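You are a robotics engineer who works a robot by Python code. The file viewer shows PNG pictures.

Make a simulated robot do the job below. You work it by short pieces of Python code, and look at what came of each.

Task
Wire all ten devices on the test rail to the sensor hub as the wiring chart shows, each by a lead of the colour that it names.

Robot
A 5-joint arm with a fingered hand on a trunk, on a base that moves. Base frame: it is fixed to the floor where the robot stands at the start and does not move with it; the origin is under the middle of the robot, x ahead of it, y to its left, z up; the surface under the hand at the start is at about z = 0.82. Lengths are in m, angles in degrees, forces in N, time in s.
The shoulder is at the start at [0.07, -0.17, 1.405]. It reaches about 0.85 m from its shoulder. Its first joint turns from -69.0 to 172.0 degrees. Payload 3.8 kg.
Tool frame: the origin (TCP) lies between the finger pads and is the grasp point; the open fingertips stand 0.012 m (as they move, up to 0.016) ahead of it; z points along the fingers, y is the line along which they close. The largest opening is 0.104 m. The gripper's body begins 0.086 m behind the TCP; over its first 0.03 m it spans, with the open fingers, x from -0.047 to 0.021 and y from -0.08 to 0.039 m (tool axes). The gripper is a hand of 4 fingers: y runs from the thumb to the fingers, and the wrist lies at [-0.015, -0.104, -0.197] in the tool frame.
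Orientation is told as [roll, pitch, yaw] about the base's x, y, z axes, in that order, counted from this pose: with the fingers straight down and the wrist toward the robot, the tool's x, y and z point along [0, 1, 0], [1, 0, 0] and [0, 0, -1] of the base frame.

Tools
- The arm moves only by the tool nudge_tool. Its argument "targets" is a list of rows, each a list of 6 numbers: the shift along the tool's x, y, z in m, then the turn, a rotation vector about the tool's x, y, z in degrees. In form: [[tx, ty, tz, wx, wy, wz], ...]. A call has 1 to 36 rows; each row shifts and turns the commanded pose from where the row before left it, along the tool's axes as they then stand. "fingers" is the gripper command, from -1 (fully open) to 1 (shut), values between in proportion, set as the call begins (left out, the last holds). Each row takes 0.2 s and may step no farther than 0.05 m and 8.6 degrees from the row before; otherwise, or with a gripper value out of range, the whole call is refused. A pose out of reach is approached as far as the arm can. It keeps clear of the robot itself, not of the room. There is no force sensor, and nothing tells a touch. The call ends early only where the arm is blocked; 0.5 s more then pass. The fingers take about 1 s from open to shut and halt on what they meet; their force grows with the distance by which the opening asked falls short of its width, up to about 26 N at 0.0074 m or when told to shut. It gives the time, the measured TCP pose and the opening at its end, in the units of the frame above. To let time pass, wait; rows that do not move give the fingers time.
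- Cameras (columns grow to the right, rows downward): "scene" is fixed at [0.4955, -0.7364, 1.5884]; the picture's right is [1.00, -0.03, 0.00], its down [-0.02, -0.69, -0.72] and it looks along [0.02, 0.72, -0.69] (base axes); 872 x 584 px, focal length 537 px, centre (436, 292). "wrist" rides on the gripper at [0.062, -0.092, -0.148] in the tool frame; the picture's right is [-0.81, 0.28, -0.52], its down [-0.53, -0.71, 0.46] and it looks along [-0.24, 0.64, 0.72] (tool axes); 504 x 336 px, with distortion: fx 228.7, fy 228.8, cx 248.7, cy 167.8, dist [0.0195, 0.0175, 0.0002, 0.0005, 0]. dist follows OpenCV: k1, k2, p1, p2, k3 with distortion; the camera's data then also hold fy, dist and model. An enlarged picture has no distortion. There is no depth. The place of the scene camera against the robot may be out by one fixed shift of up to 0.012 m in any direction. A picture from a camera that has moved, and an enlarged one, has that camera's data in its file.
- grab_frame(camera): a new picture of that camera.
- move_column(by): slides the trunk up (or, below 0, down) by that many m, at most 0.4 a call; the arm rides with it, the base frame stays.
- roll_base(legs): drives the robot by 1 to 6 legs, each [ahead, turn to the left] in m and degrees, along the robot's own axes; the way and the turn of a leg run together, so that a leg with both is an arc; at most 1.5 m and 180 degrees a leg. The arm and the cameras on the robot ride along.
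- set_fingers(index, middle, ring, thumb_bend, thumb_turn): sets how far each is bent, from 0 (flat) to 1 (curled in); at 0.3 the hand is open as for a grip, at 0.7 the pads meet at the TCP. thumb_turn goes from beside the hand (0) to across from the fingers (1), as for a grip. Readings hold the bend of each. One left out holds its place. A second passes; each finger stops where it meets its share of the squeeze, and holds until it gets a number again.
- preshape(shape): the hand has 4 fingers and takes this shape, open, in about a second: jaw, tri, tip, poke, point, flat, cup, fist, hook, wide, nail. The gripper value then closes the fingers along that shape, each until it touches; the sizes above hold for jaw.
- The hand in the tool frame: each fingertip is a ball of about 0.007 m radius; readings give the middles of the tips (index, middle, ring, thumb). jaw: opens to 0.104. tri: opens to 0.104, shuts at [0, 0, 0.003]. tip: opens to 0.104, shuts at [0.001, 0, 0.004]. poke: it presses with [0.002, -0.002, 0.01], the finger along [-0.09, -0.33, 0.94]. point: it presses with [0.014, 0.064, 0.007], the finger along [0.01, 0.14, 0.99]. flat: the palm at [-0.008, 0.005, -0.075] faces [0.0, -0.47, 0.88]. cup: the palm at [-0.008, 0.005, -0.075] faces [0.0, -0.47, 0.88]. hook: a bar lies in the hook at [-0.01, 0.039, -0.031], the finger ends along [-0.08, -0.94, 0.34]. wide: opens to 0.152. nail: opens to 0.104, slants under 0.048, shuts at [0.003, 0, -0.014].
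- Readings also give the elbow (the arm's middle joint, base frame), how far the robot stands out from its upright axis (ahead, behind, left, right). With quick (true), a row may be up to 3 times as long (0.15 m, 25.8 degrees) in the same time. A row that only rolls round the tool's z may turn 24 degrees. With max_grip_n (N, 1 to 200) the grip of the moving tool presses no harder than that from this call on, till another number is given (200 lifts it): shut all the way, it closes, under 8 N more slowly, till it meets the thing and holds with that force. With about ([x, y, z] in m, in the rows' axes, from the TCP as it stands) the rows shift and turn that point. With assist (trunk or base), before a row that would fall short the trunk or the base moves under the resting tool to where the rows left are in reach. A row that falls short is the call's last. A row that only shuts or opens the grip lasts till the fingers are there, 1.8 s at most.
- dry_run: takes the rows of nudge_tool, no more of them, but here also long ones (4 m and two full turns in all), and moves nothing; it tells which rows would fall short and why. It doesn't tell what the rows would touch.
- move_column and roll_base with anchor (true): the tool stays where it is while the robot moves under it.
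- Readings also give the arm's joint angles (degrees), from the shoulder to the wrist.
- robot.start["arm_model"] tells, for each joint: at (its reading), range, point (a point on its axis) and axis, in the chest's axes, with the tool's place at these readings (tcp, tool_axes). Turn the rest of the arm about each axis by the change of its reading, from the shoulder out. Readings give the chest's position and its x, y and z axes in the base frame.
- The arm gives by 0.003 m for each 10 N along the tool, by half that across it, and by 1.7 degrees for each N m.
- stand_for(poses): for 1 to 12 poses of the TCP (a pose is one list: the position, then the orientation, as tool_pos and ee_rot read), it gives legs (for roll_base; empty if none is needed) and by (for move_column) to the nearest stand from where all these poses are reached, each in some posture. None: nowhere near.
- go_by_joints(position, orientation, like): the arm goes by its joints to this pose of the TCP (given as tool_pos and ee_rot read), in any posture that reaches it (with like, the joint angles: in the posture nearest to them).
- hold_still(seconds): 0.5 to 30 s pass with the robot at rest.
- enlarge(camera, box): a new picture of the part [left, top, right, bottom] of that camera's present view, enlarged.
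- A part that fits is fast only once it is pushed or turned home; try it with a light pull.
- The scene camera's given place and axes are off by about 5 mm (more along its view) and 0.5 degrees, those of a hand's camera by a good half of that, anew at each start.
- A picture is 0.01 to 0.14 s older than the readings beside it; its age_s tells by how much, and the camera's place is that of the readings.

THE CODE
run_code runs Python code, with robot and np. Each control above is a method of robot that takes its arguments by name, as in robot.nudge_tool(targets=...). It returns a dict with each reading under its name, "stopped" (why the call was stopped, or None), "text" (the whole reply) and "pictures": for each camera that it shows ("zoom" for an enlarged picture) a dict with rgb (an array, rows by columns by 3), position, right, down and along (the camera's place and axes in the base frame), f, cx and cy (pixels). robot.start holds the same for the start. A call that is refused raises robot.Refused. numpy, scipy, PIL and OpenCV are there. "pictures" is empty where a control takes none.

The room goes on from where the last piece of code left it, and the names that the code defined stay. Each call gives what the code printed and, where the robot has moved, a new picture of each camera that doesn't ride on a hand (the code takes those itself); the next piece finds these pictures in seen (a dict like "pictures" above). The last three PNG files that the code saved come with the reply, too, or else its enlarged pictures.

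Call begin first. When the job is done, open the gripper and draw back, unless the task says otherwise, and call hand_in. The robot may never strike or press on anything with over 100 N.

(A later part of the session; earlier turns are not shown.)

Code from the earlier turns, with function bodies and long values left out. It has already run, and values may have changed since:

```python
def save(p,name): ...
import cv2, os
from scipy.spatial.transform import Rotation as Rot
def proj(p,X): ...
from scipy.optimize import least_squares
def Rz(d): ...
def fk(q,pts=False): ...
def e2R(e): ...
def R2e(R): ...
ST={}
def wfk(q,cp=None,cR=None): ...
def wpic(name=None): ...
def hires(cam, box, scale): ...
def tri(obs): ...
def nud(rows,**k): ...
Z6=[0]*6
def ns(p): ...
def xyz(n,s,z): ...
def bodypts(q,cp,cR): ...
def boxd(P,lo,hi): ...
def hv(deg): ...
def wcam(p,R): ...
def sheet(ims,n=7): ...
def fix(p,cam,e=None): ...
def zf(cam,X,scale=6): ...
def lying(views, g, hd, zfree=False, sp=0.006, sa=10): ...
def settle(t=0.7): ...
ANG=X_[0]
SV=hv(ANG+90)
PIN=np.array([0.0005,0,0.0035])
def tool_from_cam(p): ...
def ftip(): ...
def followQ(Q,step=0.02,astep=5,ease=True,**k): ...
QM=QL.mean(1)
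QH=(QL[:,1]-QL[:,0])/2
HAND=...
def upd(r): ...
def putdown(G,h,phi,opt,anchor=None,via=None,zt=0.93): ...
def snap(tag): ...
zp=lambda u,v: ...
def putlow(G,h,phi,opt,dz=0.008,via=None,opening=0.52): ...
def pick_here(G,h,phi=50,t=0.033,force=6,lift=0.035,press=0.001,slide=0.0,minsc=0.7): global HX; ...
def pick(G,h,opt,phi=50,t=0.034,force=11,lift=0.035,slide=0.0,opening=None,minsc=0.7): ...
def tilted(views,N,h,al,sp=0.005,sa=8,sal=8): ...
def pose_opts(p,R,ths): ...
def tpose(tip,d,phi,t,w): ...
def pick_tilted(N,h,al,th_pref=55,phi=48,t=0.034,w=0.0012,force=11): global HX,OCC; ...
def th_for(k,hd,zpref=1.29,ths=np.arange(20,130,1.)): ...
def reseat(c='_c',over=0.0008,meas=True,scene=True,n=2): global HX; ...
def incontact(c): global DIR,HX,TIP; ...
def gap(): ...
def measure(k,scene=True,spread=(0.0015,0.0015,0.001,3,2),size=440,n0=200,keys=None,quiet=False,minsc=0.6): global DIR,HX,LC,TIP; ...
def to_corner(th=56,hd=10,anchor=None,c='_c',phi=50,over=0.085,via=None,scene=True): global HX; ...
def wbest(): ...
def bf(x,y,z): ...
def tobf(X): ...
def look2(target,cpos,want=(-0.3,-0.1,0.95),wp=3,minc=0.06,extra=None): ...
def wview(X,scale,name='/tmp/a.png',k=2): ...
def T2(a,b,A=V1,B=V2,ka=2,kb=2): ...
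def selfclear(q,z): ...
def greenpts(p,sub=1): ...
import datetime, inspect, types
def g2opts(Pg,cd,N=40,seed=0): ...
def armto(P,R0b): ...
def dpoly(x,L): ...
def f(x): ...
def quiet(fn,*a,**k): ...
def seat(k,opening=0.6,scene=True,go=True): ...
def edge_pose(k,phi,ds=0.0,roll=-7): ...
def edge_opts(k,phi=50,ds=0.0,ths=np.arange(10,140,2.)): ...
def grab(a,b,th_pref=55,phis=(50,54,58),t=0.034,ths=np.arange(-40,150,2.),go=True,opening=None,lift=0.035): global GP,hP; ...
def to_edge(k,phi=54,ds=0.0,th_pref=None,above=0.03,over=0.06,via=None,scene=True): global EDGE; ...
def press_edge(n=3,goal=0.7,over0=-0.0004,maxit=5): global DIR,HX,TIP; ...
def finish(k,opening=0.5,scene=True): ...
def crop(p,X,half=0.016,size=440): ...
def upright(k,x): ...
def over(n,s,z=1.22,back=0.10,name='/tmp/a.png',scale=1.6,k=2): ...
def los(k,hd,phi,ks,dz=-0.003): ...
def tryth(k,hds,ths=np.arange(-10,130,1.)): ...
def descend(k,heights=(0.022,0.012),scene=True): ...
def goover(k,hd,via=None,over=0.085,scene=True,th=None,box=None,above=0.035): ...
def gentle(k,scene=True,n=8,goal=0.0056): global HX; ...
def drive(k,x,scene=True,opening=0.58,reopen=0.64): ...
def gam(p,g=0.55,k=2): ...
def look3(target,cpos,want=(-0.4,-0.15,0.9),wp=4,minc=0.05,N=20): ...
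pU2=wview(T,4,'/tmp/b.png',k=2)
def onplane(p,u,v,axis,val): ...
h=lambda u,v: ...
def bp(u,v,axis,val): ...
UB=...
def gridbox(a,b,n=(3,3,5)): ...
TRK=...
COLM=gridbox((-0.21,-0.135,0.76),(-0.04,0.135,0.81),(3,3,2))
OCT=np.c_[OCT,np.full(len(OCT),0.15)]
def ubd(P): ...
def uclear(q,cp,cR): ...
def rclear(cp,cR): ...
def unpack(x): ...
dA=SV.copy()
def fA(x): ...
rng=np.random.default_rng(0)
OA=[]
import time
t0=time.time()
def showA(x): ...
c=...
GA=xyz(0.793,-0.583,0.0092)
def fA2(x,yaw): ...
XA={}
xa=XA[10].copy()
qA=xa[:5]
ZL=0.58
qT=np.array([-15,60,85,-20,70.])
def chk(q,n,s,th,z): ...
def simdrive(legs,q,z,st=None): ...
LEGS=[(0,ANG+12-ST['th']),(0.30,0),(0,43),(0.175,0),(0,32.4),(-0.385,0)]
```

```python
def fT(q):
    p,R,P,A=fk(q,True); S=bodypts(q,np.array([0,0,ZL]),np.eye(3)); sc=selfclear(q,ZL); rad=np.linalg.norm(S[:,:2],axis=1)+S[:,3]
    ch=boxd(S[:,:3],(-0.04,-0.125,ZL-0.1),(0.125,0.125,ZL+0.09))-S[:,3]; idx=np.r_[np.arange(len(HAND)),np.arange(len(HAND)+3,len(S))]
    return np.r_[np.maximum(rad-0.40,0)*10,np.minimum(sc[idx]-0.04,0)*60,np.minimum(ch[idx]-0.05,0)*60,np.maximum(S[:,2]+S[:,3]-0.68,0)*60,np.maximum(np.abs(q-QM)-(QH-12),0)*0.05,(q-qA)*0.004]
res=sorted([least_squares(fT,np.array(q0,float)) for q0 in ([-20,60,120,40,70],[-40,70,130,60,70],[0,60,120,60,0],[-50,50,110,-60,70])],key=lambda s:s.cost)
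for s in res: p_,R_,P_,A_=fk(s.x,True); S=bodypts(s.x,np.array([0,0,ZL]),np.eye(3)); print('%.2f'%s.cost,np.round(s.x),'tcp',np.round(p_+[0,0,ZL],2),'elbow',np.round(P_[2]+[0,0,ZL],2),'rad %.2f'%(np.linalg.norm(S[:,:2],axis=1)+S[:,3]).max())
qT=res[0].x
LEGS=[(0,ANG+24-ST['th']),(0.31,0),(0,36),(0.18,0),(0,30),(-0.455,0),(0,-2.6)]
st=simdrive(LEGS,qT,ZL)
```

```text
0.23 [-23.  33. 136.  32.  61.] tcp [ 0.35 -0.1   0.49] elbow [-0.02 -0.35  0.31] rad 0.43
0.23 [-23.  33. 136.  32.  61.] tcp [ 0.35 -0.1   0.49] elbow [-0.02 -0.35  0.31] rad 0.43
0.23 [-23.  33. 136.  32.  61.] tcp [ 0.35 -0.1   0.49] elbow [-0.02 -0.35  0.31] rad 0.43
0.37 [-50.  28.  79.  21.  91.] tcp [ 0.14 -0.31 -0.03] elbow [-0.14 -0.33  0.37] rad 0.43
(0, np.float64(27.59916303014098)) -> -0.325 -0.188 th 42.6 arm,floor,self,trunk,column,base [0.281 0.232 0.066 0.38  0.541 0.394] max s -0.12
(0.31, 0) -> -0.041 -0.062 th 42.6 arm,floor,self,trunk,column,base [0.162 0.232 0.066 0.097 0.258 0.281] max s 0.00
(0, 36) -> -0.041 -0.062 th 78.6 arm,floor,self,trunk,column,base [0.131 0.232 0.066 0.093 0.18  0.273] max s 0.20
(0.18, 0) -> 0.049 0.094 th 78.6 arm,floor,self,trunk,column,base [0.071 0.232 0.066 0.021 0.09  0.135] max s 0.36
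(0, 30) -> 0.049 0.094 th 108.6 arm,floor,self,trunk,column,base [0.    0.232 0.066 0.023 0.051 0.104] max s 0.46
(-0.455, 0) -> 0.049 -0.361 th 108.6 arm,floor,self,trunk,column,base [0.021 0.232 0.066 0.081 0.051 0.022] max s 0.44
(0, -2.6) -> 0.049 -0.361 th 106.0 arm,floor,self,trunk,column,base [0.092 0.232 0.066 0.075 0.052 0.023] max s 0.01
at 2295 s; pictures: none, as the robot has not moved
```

```python
C=np.array([chk(ST['q']+(qT-ST['q'])*t,*ns(ST['cp'])[:2],ST['th'],ST['cp'][2]) for t in np.linspace(0,1,15)]); print(np.round(C.min(0),3))
followQ([qT],step=0.04,astep=7); print(np.round(ST['q']))
upd(robot.move_column(by=float(ZL-ST['cp'][2]))); print(ST['cp'][2],ST['r']['stands out'])
LEGS=[(0,ANG+17-ST['th']),(0.297,0),(0,43),(0.17,0),(0,30)]
st=simdrive(LEGS,ST['q'],ST['cp'][2])
for l in LEGS[:3]: upd(robot.roll_base(legs=[[float(l[0]),float(l[1])]])); print(np.round(ns(ST['cp']),3),round(ST['th'],1))
```

```text
[ 0.129  0.343  0.107  0.43   0.591  0.394 -0.287]
[-23.  33. 136.  32.  61.]
0.5802 [0.377, 0.272, 0.309, 0.427]
(0, np.float64(20.59916193295975)) -> -0.325 -0.188 th 35.6 arm,floor,self,trunk,column,base [0.282 0.231 0.066 0.386 0.559 0.395] max s -0.17
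(0.297, 0) -> -0.041 -0.101 th 35.6 arm,floor,self,trunk,column,base [0.158 0.231 0.066 0.102 0.275 0.247] max s -0.08
(0, 43) -> -0.041 -0.101 th 78.6 arm,floor,self,trunk,column,base [0.113 0.231 0.066 0.093 0.179 0.241] max s 0.17
(0.17, 0) -> 0.044 0.046 th 78.6 arm,floor,self,trunk,column,base [0.091 0.231 0.066 0.025 0.094 0.176] max s 0.31
(0, 30) -> 0.044 0.046 th 108.6 arm,floor,self,trunk,column,base [0.042 0.231 0.066 0.027 0.056 0.146] max s 0.42
[-0.325 -0.187  0.58 ] 35.3
[-0.042 -0.103  0.581] 35.3
[-0.042 -0.103  0.581] 77.8
at 2311 s; pictures: scene
```

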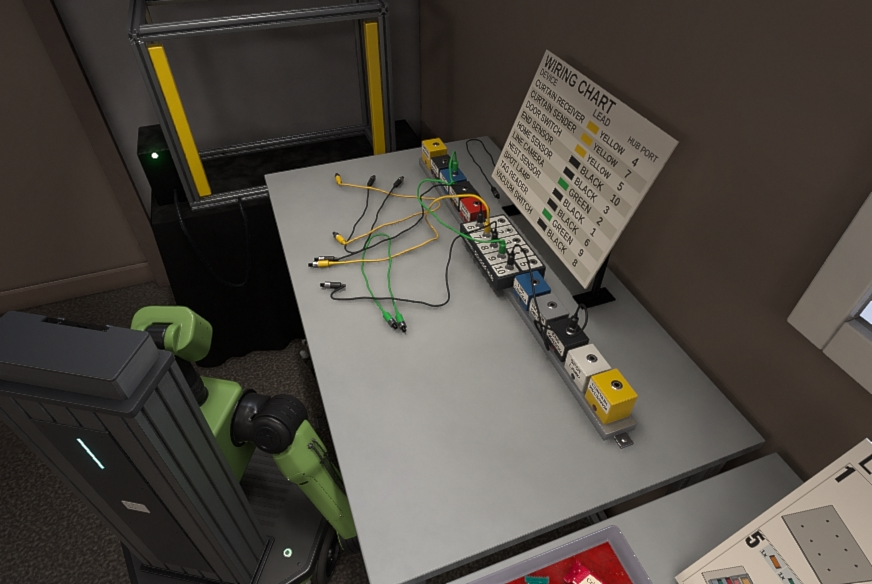

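```python
def overlay_robot(box=(0,250,420,584),sc=2.5):
    p=fix(hires('scene',list(box),sc),'scene') if False else None
    ps=fix(robot.grab_frame(camera='scene')['pictures']['scene'],'scene'); im=cv2.resize(np.clip(255*(ps['rgb']/255.)**0.55,0,255).astype(np.uint8)[box[1]:box[3],box[0]:box[2]],None,fx=sc,fy=sc,interpolation=cv2.INTER_CUBIC); b=np.r_[ST['cp'][:2],0]
    def P(X): u,v=proj(ps,X); return (int((u-box[0]+0.5)*sc),int((v-box[1]+0.5)*sc))
    def bx(a,c,o,col_):
        V=[o+ST['cR']@np.array([x,y,z]) for x in(a[0],c[0]) for y in(a[1],c[1]) for z in(a[2],c[2])]
        for i in range(8):
            for j in(1,2,4):
                if not i&j: cv2.line(im,P(V[i]),P(V[i|j]),col_,1)
    bx((0.015,-0.105,0.19),(0.15,0.105,0.33),ST['cp'],(255,0,0)); bx((-0.21,-0.135,0.25),(-0.04,0.135,0.8),b,(0,255,255))
    for X in OCT: cv2.circle(im,P(b+ST['cR']@np.r_[X[:2],0.22]),3,(255,255,0),-1)
    save(im,'/tmp/a.png')
overlay_robot()
```

```text
at 2311 s; pictures: a.png
```

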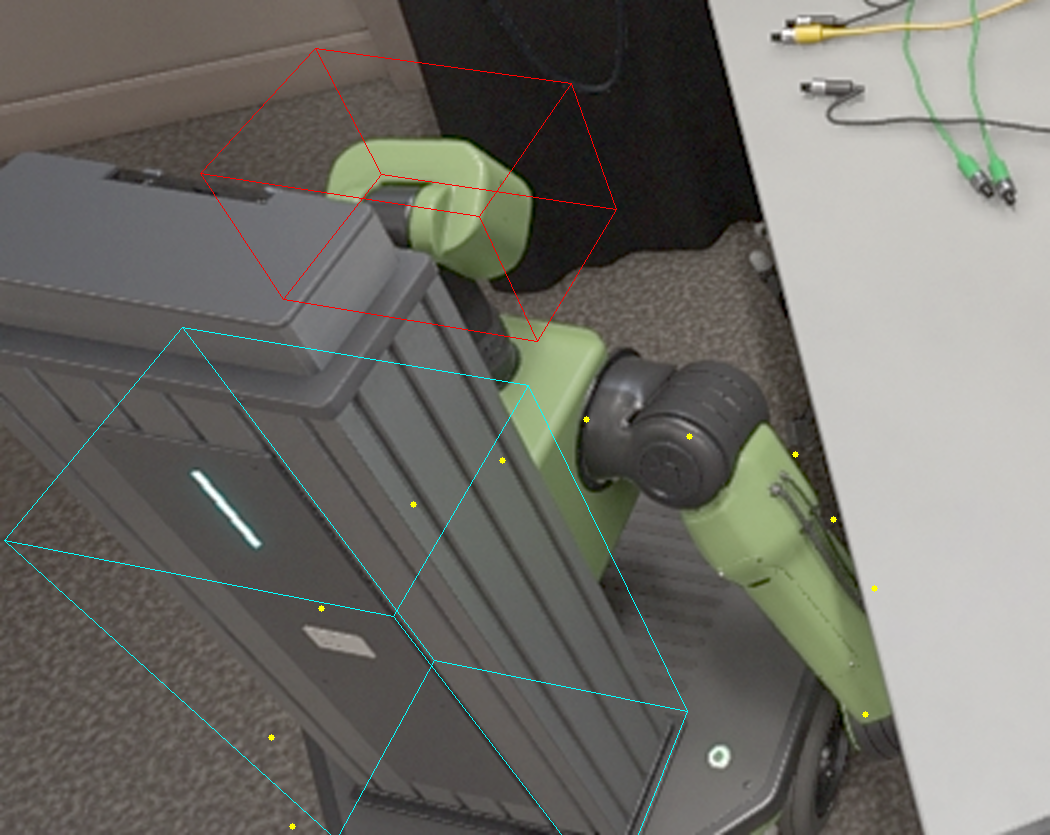

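```python
TRK=np.vstack([gridbox((-0.035,-0.125,-0.1),(0.125,0.125,0.085)),gridbox((0.02,-0.035,0.085),(0.09,0.035,0.2)),gridbox((0.015,-0.075,0.19),(0.15,0.075,0.33),(3,3,8))])
def leg(d,t): upd(robot.roll_base(legs=[[float(d),float(t)]])); print('base',np.round(ns(ST['cp']),3),round(ST['th'],1))
simdrive([(0.2,0),(0,30.8),(-0.40,0)],ST['q'],ST['cp'][2])
leg(0.2,0); leg(0,108.6-ST['th']); leg(-0.30,0)
```

```text
(0.2, 0) -> 0.061 0.069 th 77.8 arm,floor,self,trunk,column,base [0.086 0.233 0.066 0.033 0.079 0.148] max s 0.33
(0, 30.8) -> 0.061 0.069 th 108.6 arm,floor,self,trunk,column,base [0.013 0.233 0.066 0.035 0.039 0.118] max s 0.44
(-0.4, 0) -> 0.061 -0.331 th 108.6 arm,floor,self,trunk,column,base [0.032 0.233 0.066 0.099 0.039 0.016] max s 0.42
base [0.062 0.069 0.579] 77.6
base [0.062 0.069 0.579] 108.7
base [ 0.06  -0.229  0.58 ] 108.4
at 2316 s; pictures: scene
```

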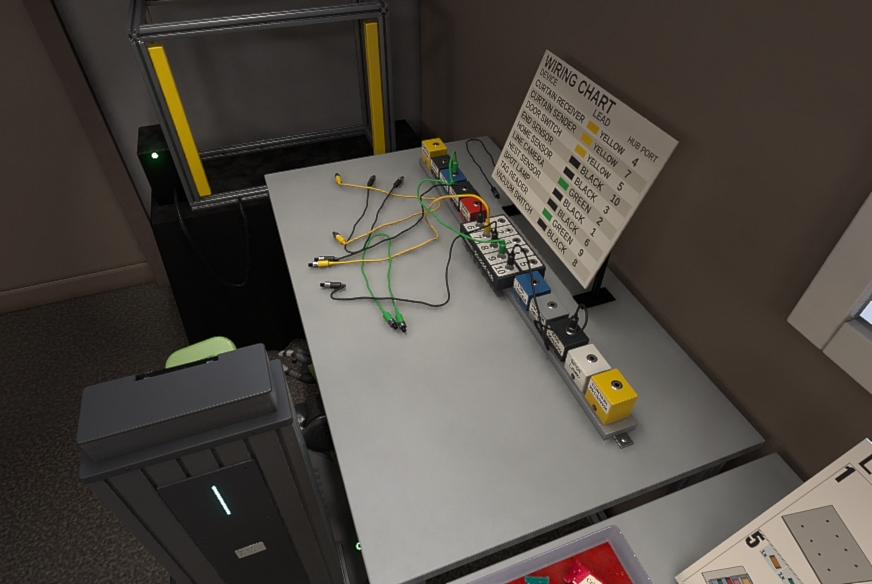

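```python
n_,s_=ns(ST['cp'])[:2]; qv=qA+[0,-3,6,0,0]
mid=np.array([-20,60,80,-10,65.])
def chkpath(Qs,z=None):
    z=ST['cp'][2] if z is None else z; n_,s_=ns(ST['cp'])[:2]; Qs=[ST['q']]+list(Qs)
    C=np.array([chk(a+(b-a)*t,n_,s_,ST['th'],z) for a,b in zip(Qs[:-1],Qs[1:]) for t in np.linspace(0,1,12)]); print('arm,floor,self',np.round(C.min(0)[:3],3),'end',np.round(ns(wfk(Qs[-1],np.r_[ST['cp'][:2],z],ST['cR'])[0]),3)); return C.min(0)[:3]
upd(robot.move_column(by=0.04))
c=chkpath([mid,qv]); assert c.min()>0.02
followQ([mid,qv],step=0.03,astep=6); settle(0.5); print(np.round(ST['q']),np.round(ns(ST['p']),3))
pV=wview(GA,1.3,'/tmp/a.png',k=2); pW=wview(GA,4,'/tmp/b.png',k=2)
```

```text
arm,floor,self [ 0.034 -0.004  0.073] end [ 0.767 -0.375  0.02 ]
Traceback (most recent call last):
  File "code284", line 7, in <module>
    c=chkpath([mid,qv]); assert c.min()>0.02
                                ^^^^^^^^^^^^
AssertionError
at 2317 s; pictures: scene
```

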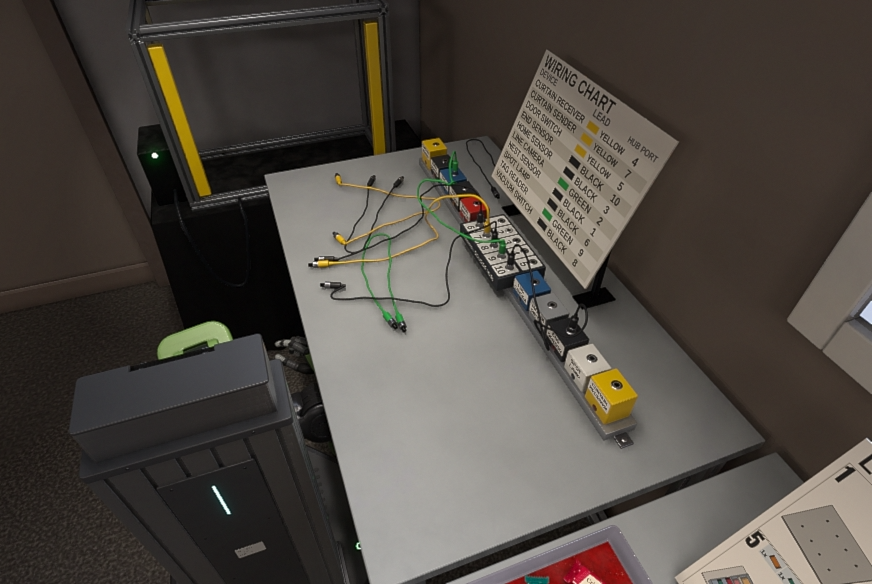

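```python
qv=qA+[0,3,6,0,0]; mid=np.array([-25,70,70,-15,65.])
c=chkpath([mid,qv]); assert c.min()>0.02
followQ([mid,qv],step=0.03,astep=6); settle(0.5); print(np.round(ST['q']),np.round(ns(ST['p']),3))
pV=wview(GA,1.3,'/tmp/a.png',k=2); pW=wview(GA,4,'/tmp/b.png',k=2)
```

```text
arm,floor,self [-0.039  0.058  0.074] end [ 0.828 -0.342  0.07 ]
Traceback (most recent call last):
  File "code285", line 2, in <module>
    c=chkpath([mid,qv]); assert c.min()>0.02
                                ^^^^^^^^^^^^
AssertionError
at 2317 s; pictures: none, as the robot has not moved
```

```python
RA=wfk(*unpack(xa))[1]
def uik(P,Rg,q0,wr=2.0,z=None,cp=None,cR=None,hm=0.03):
    cp=np.r_[ST['cp'][:2],ST['cp'][2] if z is None else z] if cp is None else cp; cR=ST['cR'] if cR is None else cR
    def f(q):
        p,R=wfk(q,cp,cR); c=uclear(q,cp,cR); return np.r_[(p-P)*100,Rot.from_matrix(R@Rg.T).as_rotvec()*wr,np.minimum(c-hm,0)*100,np.maximum(np.abs(q-QM)-(QH-8),0)*0.2,(q-q0)*0.005]
    return least_squares(f,q0).x
q3=uik(xyz(0.75,-0.43,0.06),RA,qA); q2=uik(xyz(0.68,-0.25,0.15),RA,q3,0.5); q1=uik(xyz(0.58,0.0,0.25),wfk((q2+qT)/2)[1],(q2+qT)/2,0.5)
print(np.round([q1,q2,q3])); c=chkpath([q1,q2,q3]); assert c.min()>0.02
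followQ([q1,q2,q3],step=0.03,astep=6); settle(0.5); print(np.round(ST['q']),np.round(ns(ST['p']),3))
pV=wview(GA,1.3,'/tmp/a.png',k=2); pW=wview(GA,4,'/tmp/b.png',k=2)
```

```text
[[ -51.   78.  130. -100.   91.]
 [ -52.   55.   93.  -95.   82.]
 [ -47.   45.   47.  -45.   82.]]
arm,floor,self [0.046 0.048 0.056] end [ 0.75 -0.43  0.06]
[-48.  45.  48. -46.  83.] [ 0.747 -0.433  0.06 ]
at 2330 s; pictures: scene, a.png, b.png
```

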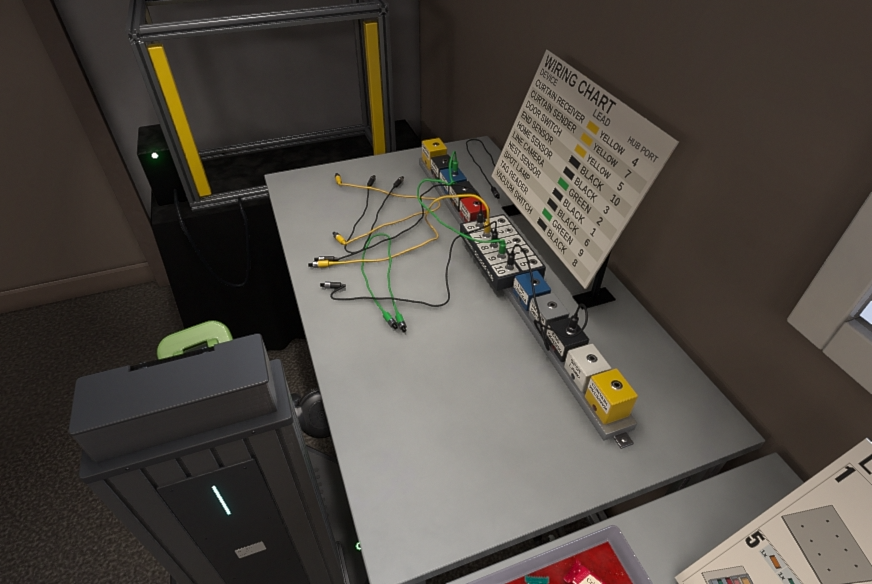

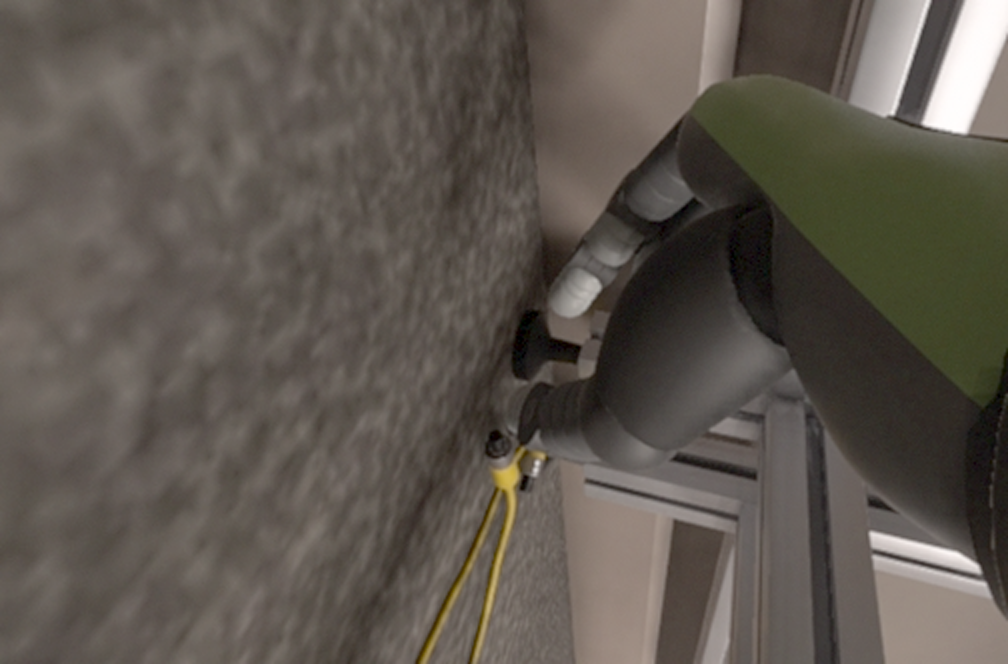

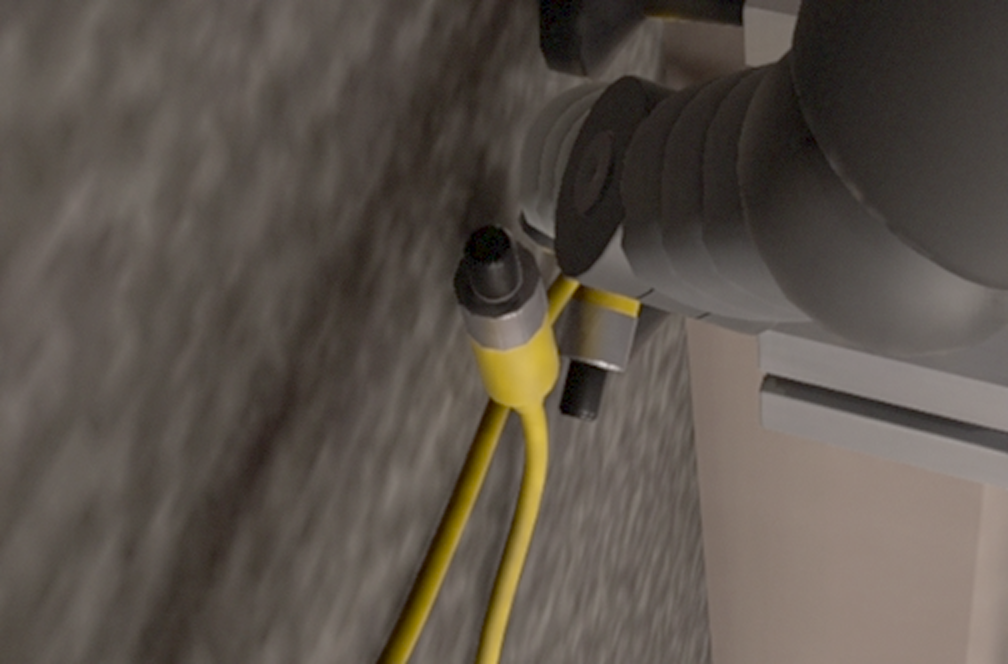

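```python
for nm,a,b in (('tip',(487,243),(519,385)),('nut/body',(508,328),(512,347))):
    X,e=tri([(pW,*h(*a)),(pU2,*h(*b))]); print(nm,np.round(ns(X),4),e,'on floor',np.round(onplane(pW,*h(*a),2,0.00715),4))
print('rear',np.round(onplane(pW,*h(522,380),2,0.00715),4))
X,e=tri([(pV,*h(528,345)),(pU2,*h(478,400))]); print('foot',np.round(ns(X),4),e)
```

```text
tip [ 0.793  -0.5618  0.0064] [0.0001, 0.0001] on floor [ 0.7921 -0.5602  0.0072]
nut/body [ 0.7909 -0.583   0.0085] [0.0003, 0.0003] on floor [ 0.7939 -0.5881  0.0072]
rear [ 0.7956 -0.6075  0.0072]
foot [ 0.8594 -0.5652  0.0009] [0.0009, 0.0009]
at 2330 s; pictures: none, as the robot has not moved
```

```python
UB[3]=((0.838,-0.684,0),(0.88,-0.543,0.8)); UB[5]=((0.838,-0.7,0.135),(0.88,0.5,0.2))
GY,hY,s,o=lying([pW,pU2],xyz(0.792,-0.594,0.0078),ANG+87,zfree=True,sp=0.003,sa=8); print(np.round(ns(GY),4),hY-ANG,s); save(sheet(o,2),'/tmp/a.png')
GA=GY+hv(hY)*0.006; GA[2]=0.0092
n_,s_=ns(ST['cp'])[:2]; a_=np.radians(ST['th']-ANG)
def full(y): return np.r_[y[:5],n_+y[5]*np.cos(a_),s_+y[5]*np.sin(a_),y[6],y[7]]
def fB(y,yaw=10):
    q,cp,cR=unpack(full(y)); p,R=wfk(q,cp,cR); S=bodypts(q,cp,cR); c=ubd(S[:,:3])-S[:,3]; fl=S[2:,2]-S[2:,3]; rc=np.array(rclear(cp,cR))
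    return np.r_[(p+R@PIN-GA)*600,(R[2,1]+0.03)*20,(R[:,1]@SV-np.sin(np.radians(yaw)))*6.0,np.minimum(c[:len(HAND)]-0.012,0)*100,np.minimum(c[len(HAND):]-0.025,0)*100,np.minimum(fl-0.006,0)*150,np.minimum(rc-0.02,0)*200,np.maximum(np.abs(q-QM)-(QH-10),0)*0.08,min(cp[2]-0.562,0)*200,min(q[2]-25,0)*0.05]
s=least_squares(fB,np.r_[qA,-0.13,107,0.565],x_scale=[10]*5+[0.05,10,0.05]); yB=s.x; print(s.cost,yB[5]); showA(full(yB)); print(np.round(uclear(*unpack(full(yB)))*1000))
```

```text
[ 0.795  -0.5935  0.007 ] 95.65640437054682 [1.23, 0.65]
0.07995779981192987 -0.15145810129149767
[-36.  47.  30. -36.  70.] base 0.061 -0.380 th 106 z 0.562 err 0.1 toolz [ 0.14 -0.79 -0.6 ] y [ 0.98  0.2  -0.03] clr hand 0.008 arm 0.024 floor 0.010 [0.092 0.041 0.02 ]
[ 19.  53.  12.   8.  17.  65.  75.  79.  72.  62.  20.  38.  19.  39.  15.  26.  25.  21. 108.  36. 107. 119.  93.  92. 117. 132.  90.  51.  29.  24.]
at 2330 s; pictures: a.png
```

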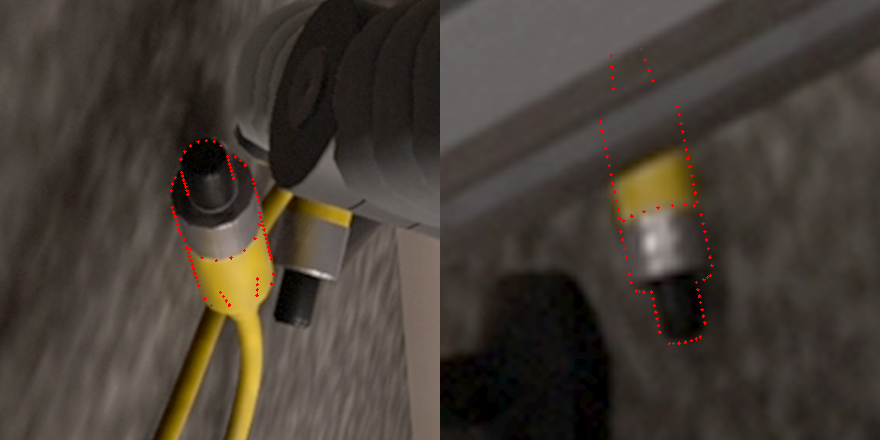

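```python
qB=yB[:5]; zB=yB[7]
c=chkpath([qB]); assert c.min()>0.01
simdrive([(0,yB[6]-ST['th']),(yB[5],0)],qB,zB+0.02)
nud([Z6],fingers=0.55); followQ([qB],step=0.02); upd(robot.move_column(by=float(zB+0.02-ST['cp'][2]))); leg(-0.11,0); settle(0.5)
print(np.round(ST['q']),np.round(ns(ST['p']),3)); pW2=wview(GA,2,'/tmp/a.png',k=2)
```

```text
arm,floor,self [0.005 0.05  0.256] end [ 0.803 -0.4    0.07 ]
Traceback (most recent call last):
  File "code289", line 2, in <module>
    c=chkpath([qB]); assert c.min()>0.01
                            ^^^^^^^^^^^^
AssertionError
at 2330 s; pictures: none, as the robot has not moved
```

```python
RB=wfk(*unpack(full(yB)))[1]
upd(robot.move_column(by=float(zB+0.02-ST['cp'][2]))); leg(0,yB[6]-ST['th'])
qP=uik(xyz(0.775,-0.435,0.036),RB,qB,hm=0.015); print(np.round(qP)); c=chkpath([qP]); assert c.min()>0.01
simdrive([(-0.11,0),(-0.04,0)],qP,ST['cp'][2])
nud([Z6],fingers=0.55); followQ([qP],step=0.02); leg(-0.10,0); settle(0.5)
print(np.round(ST['q']),np.round(ns(ST['p']),3)); pW2=wview(GA,2,'/tmp/a.png',k=2)
```

```text
base [ 0.062 -0.23   0.582] 105.8
[-44.  47.  43. -44.  75.]
arm,floor,self [0.039 0.01  0.256] end [ 0.775 -0.435  0.036]
(-0.11, 0) -> 0.057 -0.339 th 105.8 arm,floor,self,trunk,column,base [0.039 0.025 0.283 0.091 0.04  0.024] max s -0.10
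(-0.04, 0) -> 0.055 -0.379 th 105.8 arm,floor,self,trunk,column,base [0.011 0.025 0.283 0.096 0.046 0.021] max s -0.20
base [ 0.056 -0.33   0.581] 105.9
[-44.  48.  43. -44.  76.] [ 0.773 -0.533  0.038]
at 2337 s; pictures: scene, a.png
```

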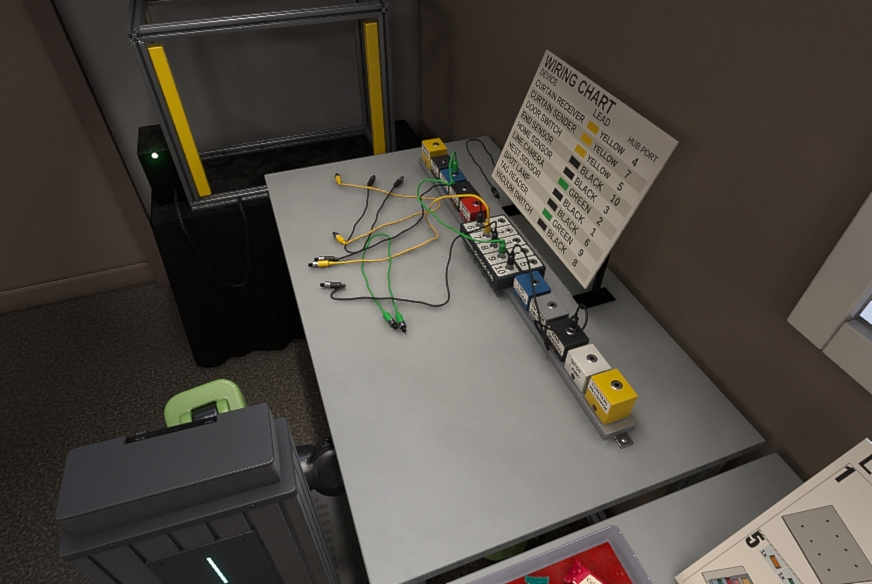

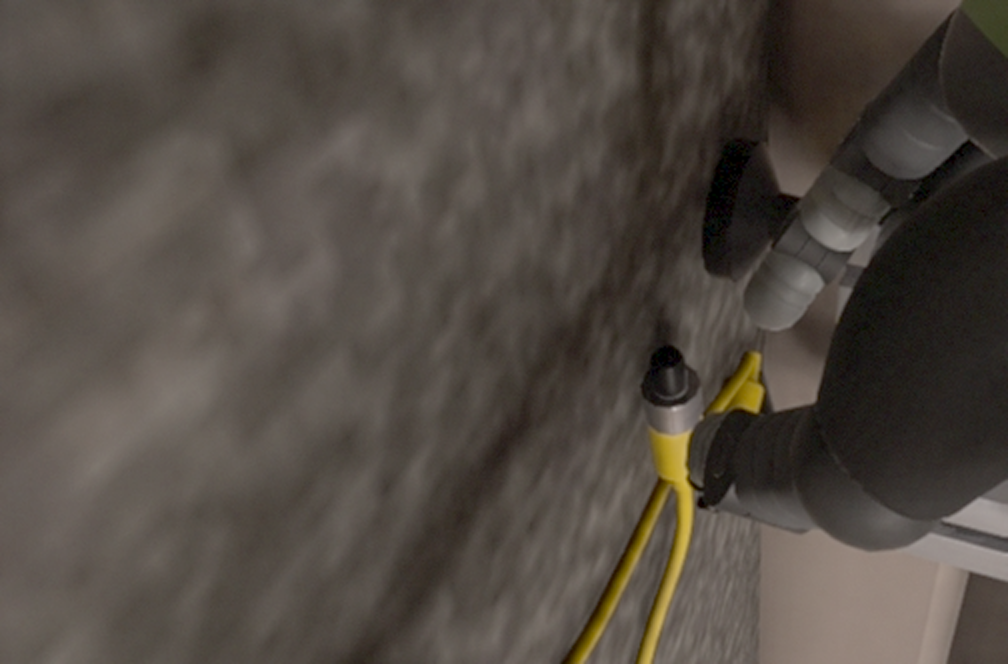

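```python
pW3=zf('wrist',GY,5); GY,hY,s,o=lying([pW,pW3,pU2],GY,hY,zfree=True,sp=0.003,sa=5); print(np.round(ns(GY),4),hY-ANG,s)
GA=GY+hv(hY)*0.005; GA[2]=0.0092
n_,s_=ns(ST['cp'])[:2]; a_=np.radians(ST['th']-ANG)
s=least_squares(lambda y:np.r_[fB(y),(y[6]-ST['th'])*3],np.r_[qB,-0.045,ST['th'],0.565],x_scale=[10]*5+[0.05,10,0.05]); yB=s.x; print(s.cost,yB[5]); showA(full(yB)); print(np.round(uclear(*unpack(full(yB)))*1000))
RB=wfk(*unpack(full(yB)))[1]; qB=yB[:5]; zB=yB[7]
st=simdrive([(yB[5],0)],ST['q'],ST['cp'][2]); print([np.round(chk(ST['q']+(qB-ST['q'])*t,*st,ST['cp'][2])[:2],3).tolist() for t in (0,0.5,1)])
```

```text
[ 0.7951 -0.5935  0.007 ] 95.43114569586423 [1.23, 0.23, 0.65]
0.1183896598532731 -0.05064360977285239
[-30.  47.  22. -31.  66.] base 0.053 -0.380 th 106 z 0.562 err 0.2 toolz [ 0.13 -0.79 -0.6 ] y [ 0.98  0.19 -0.03] clr hand 0.008 arm 0.024 floor 0.010 [0.1   0.049 0.02 ]
[ 18.  53.  12.   8.  16.  65.  75.  79.  71.  61.  20.  38.  18.  38.  14.  25.  24.  19. 107.  36. 109. 123. 101. 100. 122. 137.  94.  57.  33.  24.]
(np.float64(-0.05064360977285239), 0) -> 0.053 -0.380 th 105.9 arm,floor,self,trunk,column,base [0.012 0.025 0.285 0.097 0.047 0.02 ] max s -0.20
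[[0.012, 0.025], [0.012, 0.023], [0.008, 0.02]]
at 2337 s; pictures: 4193_zoom.png
```

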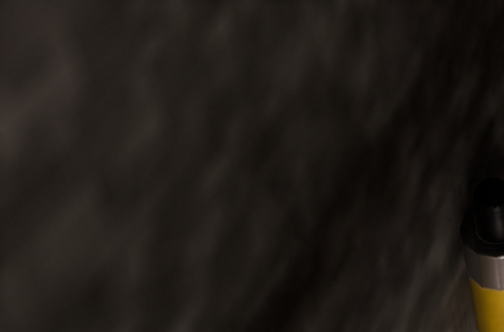

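```python
print(np.array(proj(pW2,GY))*2,np.array(proj(pW2,GY+0.033*hv(hY)))*2,np.array(proj(pW2,xyz(0.859,-0.565,0.005)))*2)
print(np.round(ns(np.array(pW2['position'])),3),np.round(ns(wcam(ST['p'],ST['R'])['position']),3),pW2.get('age_s'))
p=wpic(); save(gam(p),'/tmp/a.png'); print(np.array(proj(wcam(ST['p'],ST['R']),GY))*2)
```

```text
[682.5738 435.0158] [672.7185 356.5301] [747.2008 213.1436]
[ 0.646 -0.398  0.072] [ 0.601 -0.481 -0.008] 0.043
[355.5816 406.5071]
at 2337 s; pictures: a.png
```

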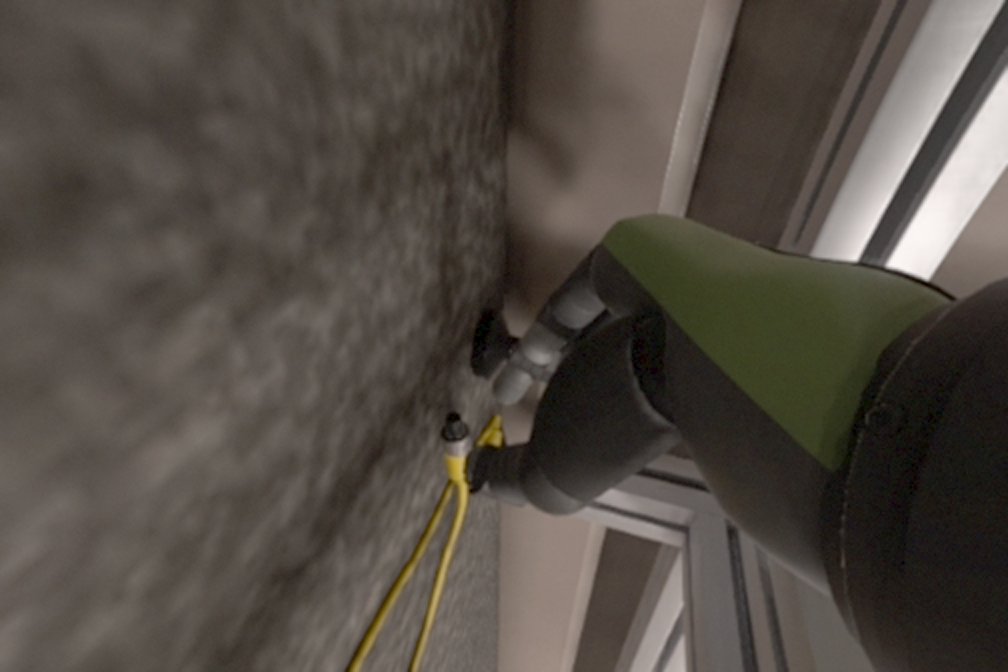

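```python
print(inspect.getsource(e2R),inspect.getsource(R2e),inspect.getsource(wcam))
import dis,builtins
def gl(fn):
    out=set(); st=[fn.__code__]
    while st:
        c=st.pop(); out|={i.argval for i in dis.get_instructions(c) if i.opname=='LOAD_GLOBAL'}; st+=[k for k in c.co_consts if isinstance(k,types.CodeType)]
    return out
U={}
for k,v in list(globals().items()):
    if isinstance(v,types.FunctionType) and v.__globals__ is globals():
        for g in gl(v):
            if g in globals() and not callable(globals()[g]) and not isinstance(globals()[g],types.ModuleType): U.setdefault(g,[]).append(k)
print({g:v[:3] for g,v in U.items()})
```

```text
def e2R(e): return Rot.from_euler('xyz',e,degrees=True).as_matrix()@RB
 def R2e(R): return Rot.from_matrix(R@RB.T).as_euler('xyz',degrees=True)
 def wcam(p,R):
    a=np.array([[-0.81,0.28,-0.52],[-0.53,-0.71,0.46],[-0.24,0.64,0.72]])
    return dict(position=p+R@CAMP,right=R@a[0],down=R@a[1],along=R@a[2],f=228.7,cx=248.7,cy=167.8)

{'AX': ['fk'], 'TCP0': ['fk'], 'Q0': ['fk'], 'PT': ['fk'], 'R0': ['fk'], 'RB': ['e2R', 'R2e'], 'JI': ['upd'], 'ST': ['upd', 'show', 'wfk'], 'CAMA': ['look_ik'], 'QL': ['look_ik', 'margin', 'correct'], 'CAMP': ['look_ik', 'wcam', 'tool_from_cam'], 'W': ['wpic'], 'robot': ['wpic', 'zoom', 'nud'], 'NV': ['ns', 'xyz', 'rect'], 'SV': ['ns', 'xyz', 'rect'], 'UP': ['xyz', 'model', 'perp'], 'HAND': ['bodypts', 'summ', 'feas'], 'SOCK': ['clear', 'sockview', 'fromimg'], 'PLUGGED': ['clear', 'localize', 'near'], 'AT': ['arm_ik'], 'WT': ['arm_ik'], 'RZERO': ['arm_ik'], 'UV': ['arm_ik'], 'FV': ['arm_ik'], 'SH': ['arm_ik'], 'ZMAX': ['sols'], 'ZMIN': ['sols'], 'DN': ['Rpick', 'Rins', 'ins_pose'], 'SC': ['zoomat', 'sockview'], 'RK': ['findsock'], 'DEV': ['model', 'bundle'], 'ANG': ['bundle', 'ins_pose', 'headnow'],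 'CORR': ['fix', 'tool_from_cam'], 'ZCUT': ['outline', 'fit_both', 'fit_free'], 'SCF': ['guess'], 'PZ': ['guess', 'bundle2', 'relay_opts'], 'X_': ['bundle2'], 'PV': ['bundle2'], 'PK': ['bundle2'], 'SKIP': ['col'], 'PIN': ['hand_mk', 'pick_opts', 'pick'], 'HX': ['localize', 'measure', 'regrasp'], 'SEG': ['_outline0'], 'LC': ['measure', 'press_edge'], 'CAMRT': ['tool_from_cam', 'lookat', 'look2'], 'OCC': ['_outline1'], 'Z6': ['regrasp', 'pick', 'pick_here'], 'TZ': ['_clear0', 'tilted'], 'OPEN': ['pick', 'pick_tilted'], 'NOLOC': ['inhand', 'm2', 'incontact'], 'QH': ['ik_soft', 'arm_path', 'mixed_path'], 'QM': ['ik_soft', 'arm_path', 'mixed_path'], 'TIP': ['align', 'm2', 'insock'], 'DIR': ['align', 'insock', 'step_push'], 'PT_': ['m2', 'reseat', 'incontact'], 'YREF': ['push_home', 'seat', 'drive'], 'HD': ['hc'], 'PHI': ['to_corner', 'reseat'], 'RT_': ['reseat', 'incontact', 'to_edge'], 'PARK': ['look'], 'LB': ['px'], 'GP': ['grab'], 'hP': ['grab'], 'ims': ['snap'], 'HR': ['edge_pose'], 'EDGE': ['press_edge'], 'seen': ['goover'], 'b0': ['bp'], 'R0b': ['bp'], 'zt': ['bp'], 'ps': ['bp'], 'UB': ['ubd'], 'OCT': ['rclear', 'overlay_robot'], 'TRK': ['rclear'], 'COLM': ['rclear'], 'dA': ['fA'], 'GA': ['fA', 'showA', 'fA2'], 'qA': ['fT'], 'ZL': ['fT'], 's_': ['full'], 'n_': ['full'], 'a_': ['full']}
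at 2337 s; pictures: none, as the robot has not moved
```

```python
RB=np.array([[0,1,0],[1,0,0],[0,0,-1.]]); upd(ST['r']); print(np.degrees(Rot.from_matrix(ST['R']@wfk(ST['q'])[1].T).magnitude()))
pW3=zf('wrist',GY,5); GY,hY,s,o=lying([pW,pW3,pU2],GY,hY,zfree=True,sp=0.003,sa=5); print(np.round(ns(GY),4),hY-ANG,s)
GA=GY+hv(hY)*0.005; GA[2]=0.0092
leg(yB[5],0)
def usolve(G,q0):
    def f_(x):
        cp=np.r_[ST['cp'][:2],x[5]]; p,R=wfk(x[:5],cp); S=bodypts(x[:5],cp,ST['cR']); c=ubd(S[:,:3])-S[:,3]; fl=S[2:,2]-S[2:,3]
        return np.r_[(p+R@PIN-G)*1000,(R[2,1]+0.03)*20,(R[:,1]@SV-0.17)*4.0,np.minimum(c[:len(HAND)]-0.010,0)*100,np.minimum(c[len(HAND):]-0.02,0)*100,np.minimum(fl-0.006,0)*150,min(x[5]-0.558,0)*300,(x[:5]-q0)*0.01]
    x=least_squares(f_,np.r_[q0,0.563],x_scale=[10]*5+[0.05]).x; return x[:5],x[5]
qB,zB=usolve(GA,qB); print(np.round(qB),zB); c=chkpath([qB]); assert c[0]>0.005
followQ([qB],step=0.01); settle(0.5)
pW4=zf('wrist',GY,4.5); pt,Rt=tool_from_cam(pW4); G2,h2,s,o=lying([pW4],GY,hY,sp=0.003,sa=5); print(s,np.round(ns(G2),4),'pinch->goal',np.round(ns(G2+hv(hY)*0.005-(pt+Rt@PIN))*1000,1)); save(np.hstack([o[0],cv2.resize(gam(zf('wrist',GY,2),0.6,1),(660,440))]),'/tmp/a.png')
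```

```text
0.15534011226652358
[ 0.7959 -0.5949  0.0064] 95.66959501057143 [1.21, 0.42, 0.64]
base [ 0.054 -0.381  0.582] 105.9
[-34.  47.  27. -33.  69.] 0.557996681492998
arm,floor,self [0.007 0.025 0.285] end [ 0.795 -0.587  0.036]
[1.25] [ 0.7934 -0.5923  0.0064] pinch->goal [ -1.9   1.6 -25.4]
at 2340 s; pictures: scene, a.png
```

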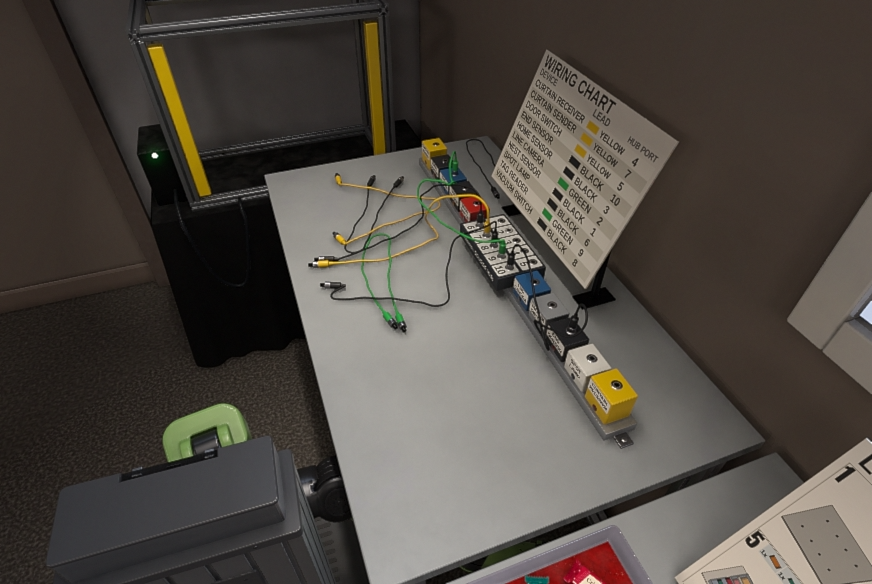

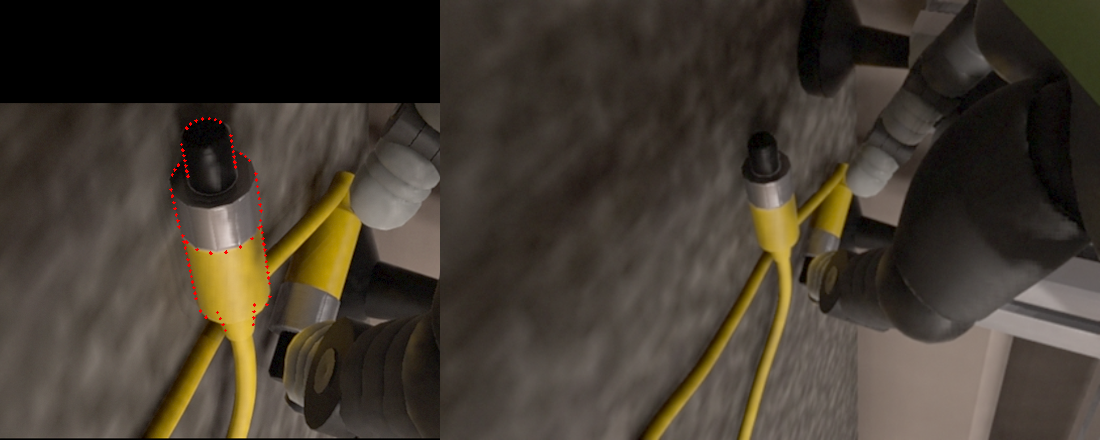

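```python
upd(robot.move_column(by=-0.016)); settle(0.5)
pW5=zf('wrist',GY,4.5); pt,Rt=tool_from_cam(pW5); G2,h2,s,o=lying([pW4,pW5],G2,h2,zfree=True,sp=0.002,sa=4); e=G2+hv(hY)*0.005-(pt+Rt@PIN); print(s,np.round(ns(G2),4),'pinch->goal',np.round(ns(e)*1000,1))
assert abs(ns(e)[0])<0.005
upd(robot.move_column(by=float(max(e[2]+0.001,-0.0105)))); nud([Z6],fingers=1,max_grip_n=11); settle(0.5); print(gap(),ftip())
upd(robot.move_column(by=0.008)); settle(0.5); print(gap(),ftip())
save(np.hstack([o[1],cv2.resize(gam(zf('wrist',ST['p'],3),0.6,1),(660,440))]),'/tmp/a.png')
```

```text
[0.94, 1.06] [ 0.7976 -0.5969  0.0036] pinch->goal [  3.   -2.5 -11.2]
23.6 [  0.9  10.    5.    1.3 -13.6   2.7]
25.4 [  0.9  10.    4.3  -0.3 -15.4   4.4]
at 2346 s; pictures: scene, a.png
```

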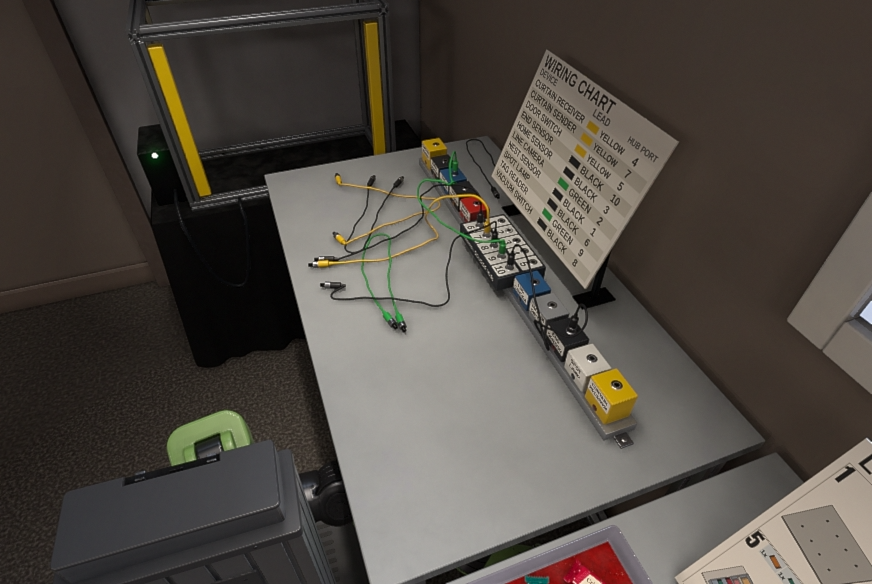

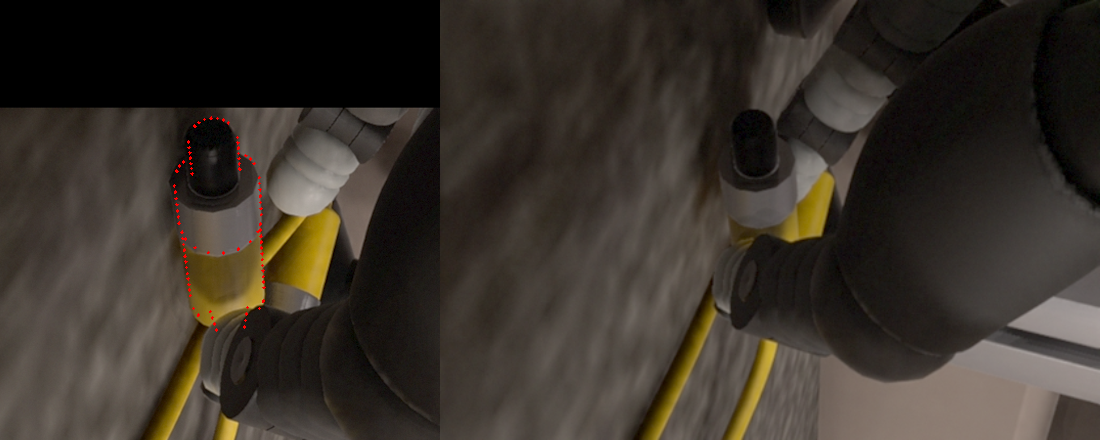

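```python
upd(robot.move_column(by=0.006)); leg(0.08,0); print(gap()); leg(0.10,0); print(gap())
Rn=wfk(ST['q'])[1]; qs=[uik(xyz(0.74,-0.39,0.03),Rn,ST['q'],hm=0.015)]; qs.append(uik(xyz(0.66,-0.36,0.035),Rn,qs[-1],hm=0.015)); c=chkpath(qs); assert c.min()>0.005
followQ(qs,step=0.012); leg(0.14,0); settle(0.5); print(gap(),np.round(ns(ST['p']),3),np.round(ST['q']))
p=wpic(); save(gam(p),'/tmp/a.png')
```

```text
base [ 0.058 -0.302  0.569] 105.9
25.8
base [ 0.063 -0.201  0.569] 105.9
25.8
arm,floor,self [0.027 0.012 0.167] end [ 0.66  -0.36   0.035]
base [ 0.068 -0.064  0.569] 105.9
25.5 [ 0.667 -0.222  0.034] [-58.  47.  82. -74.  85.]
at 2355 s; pictures: scene, a.png
```

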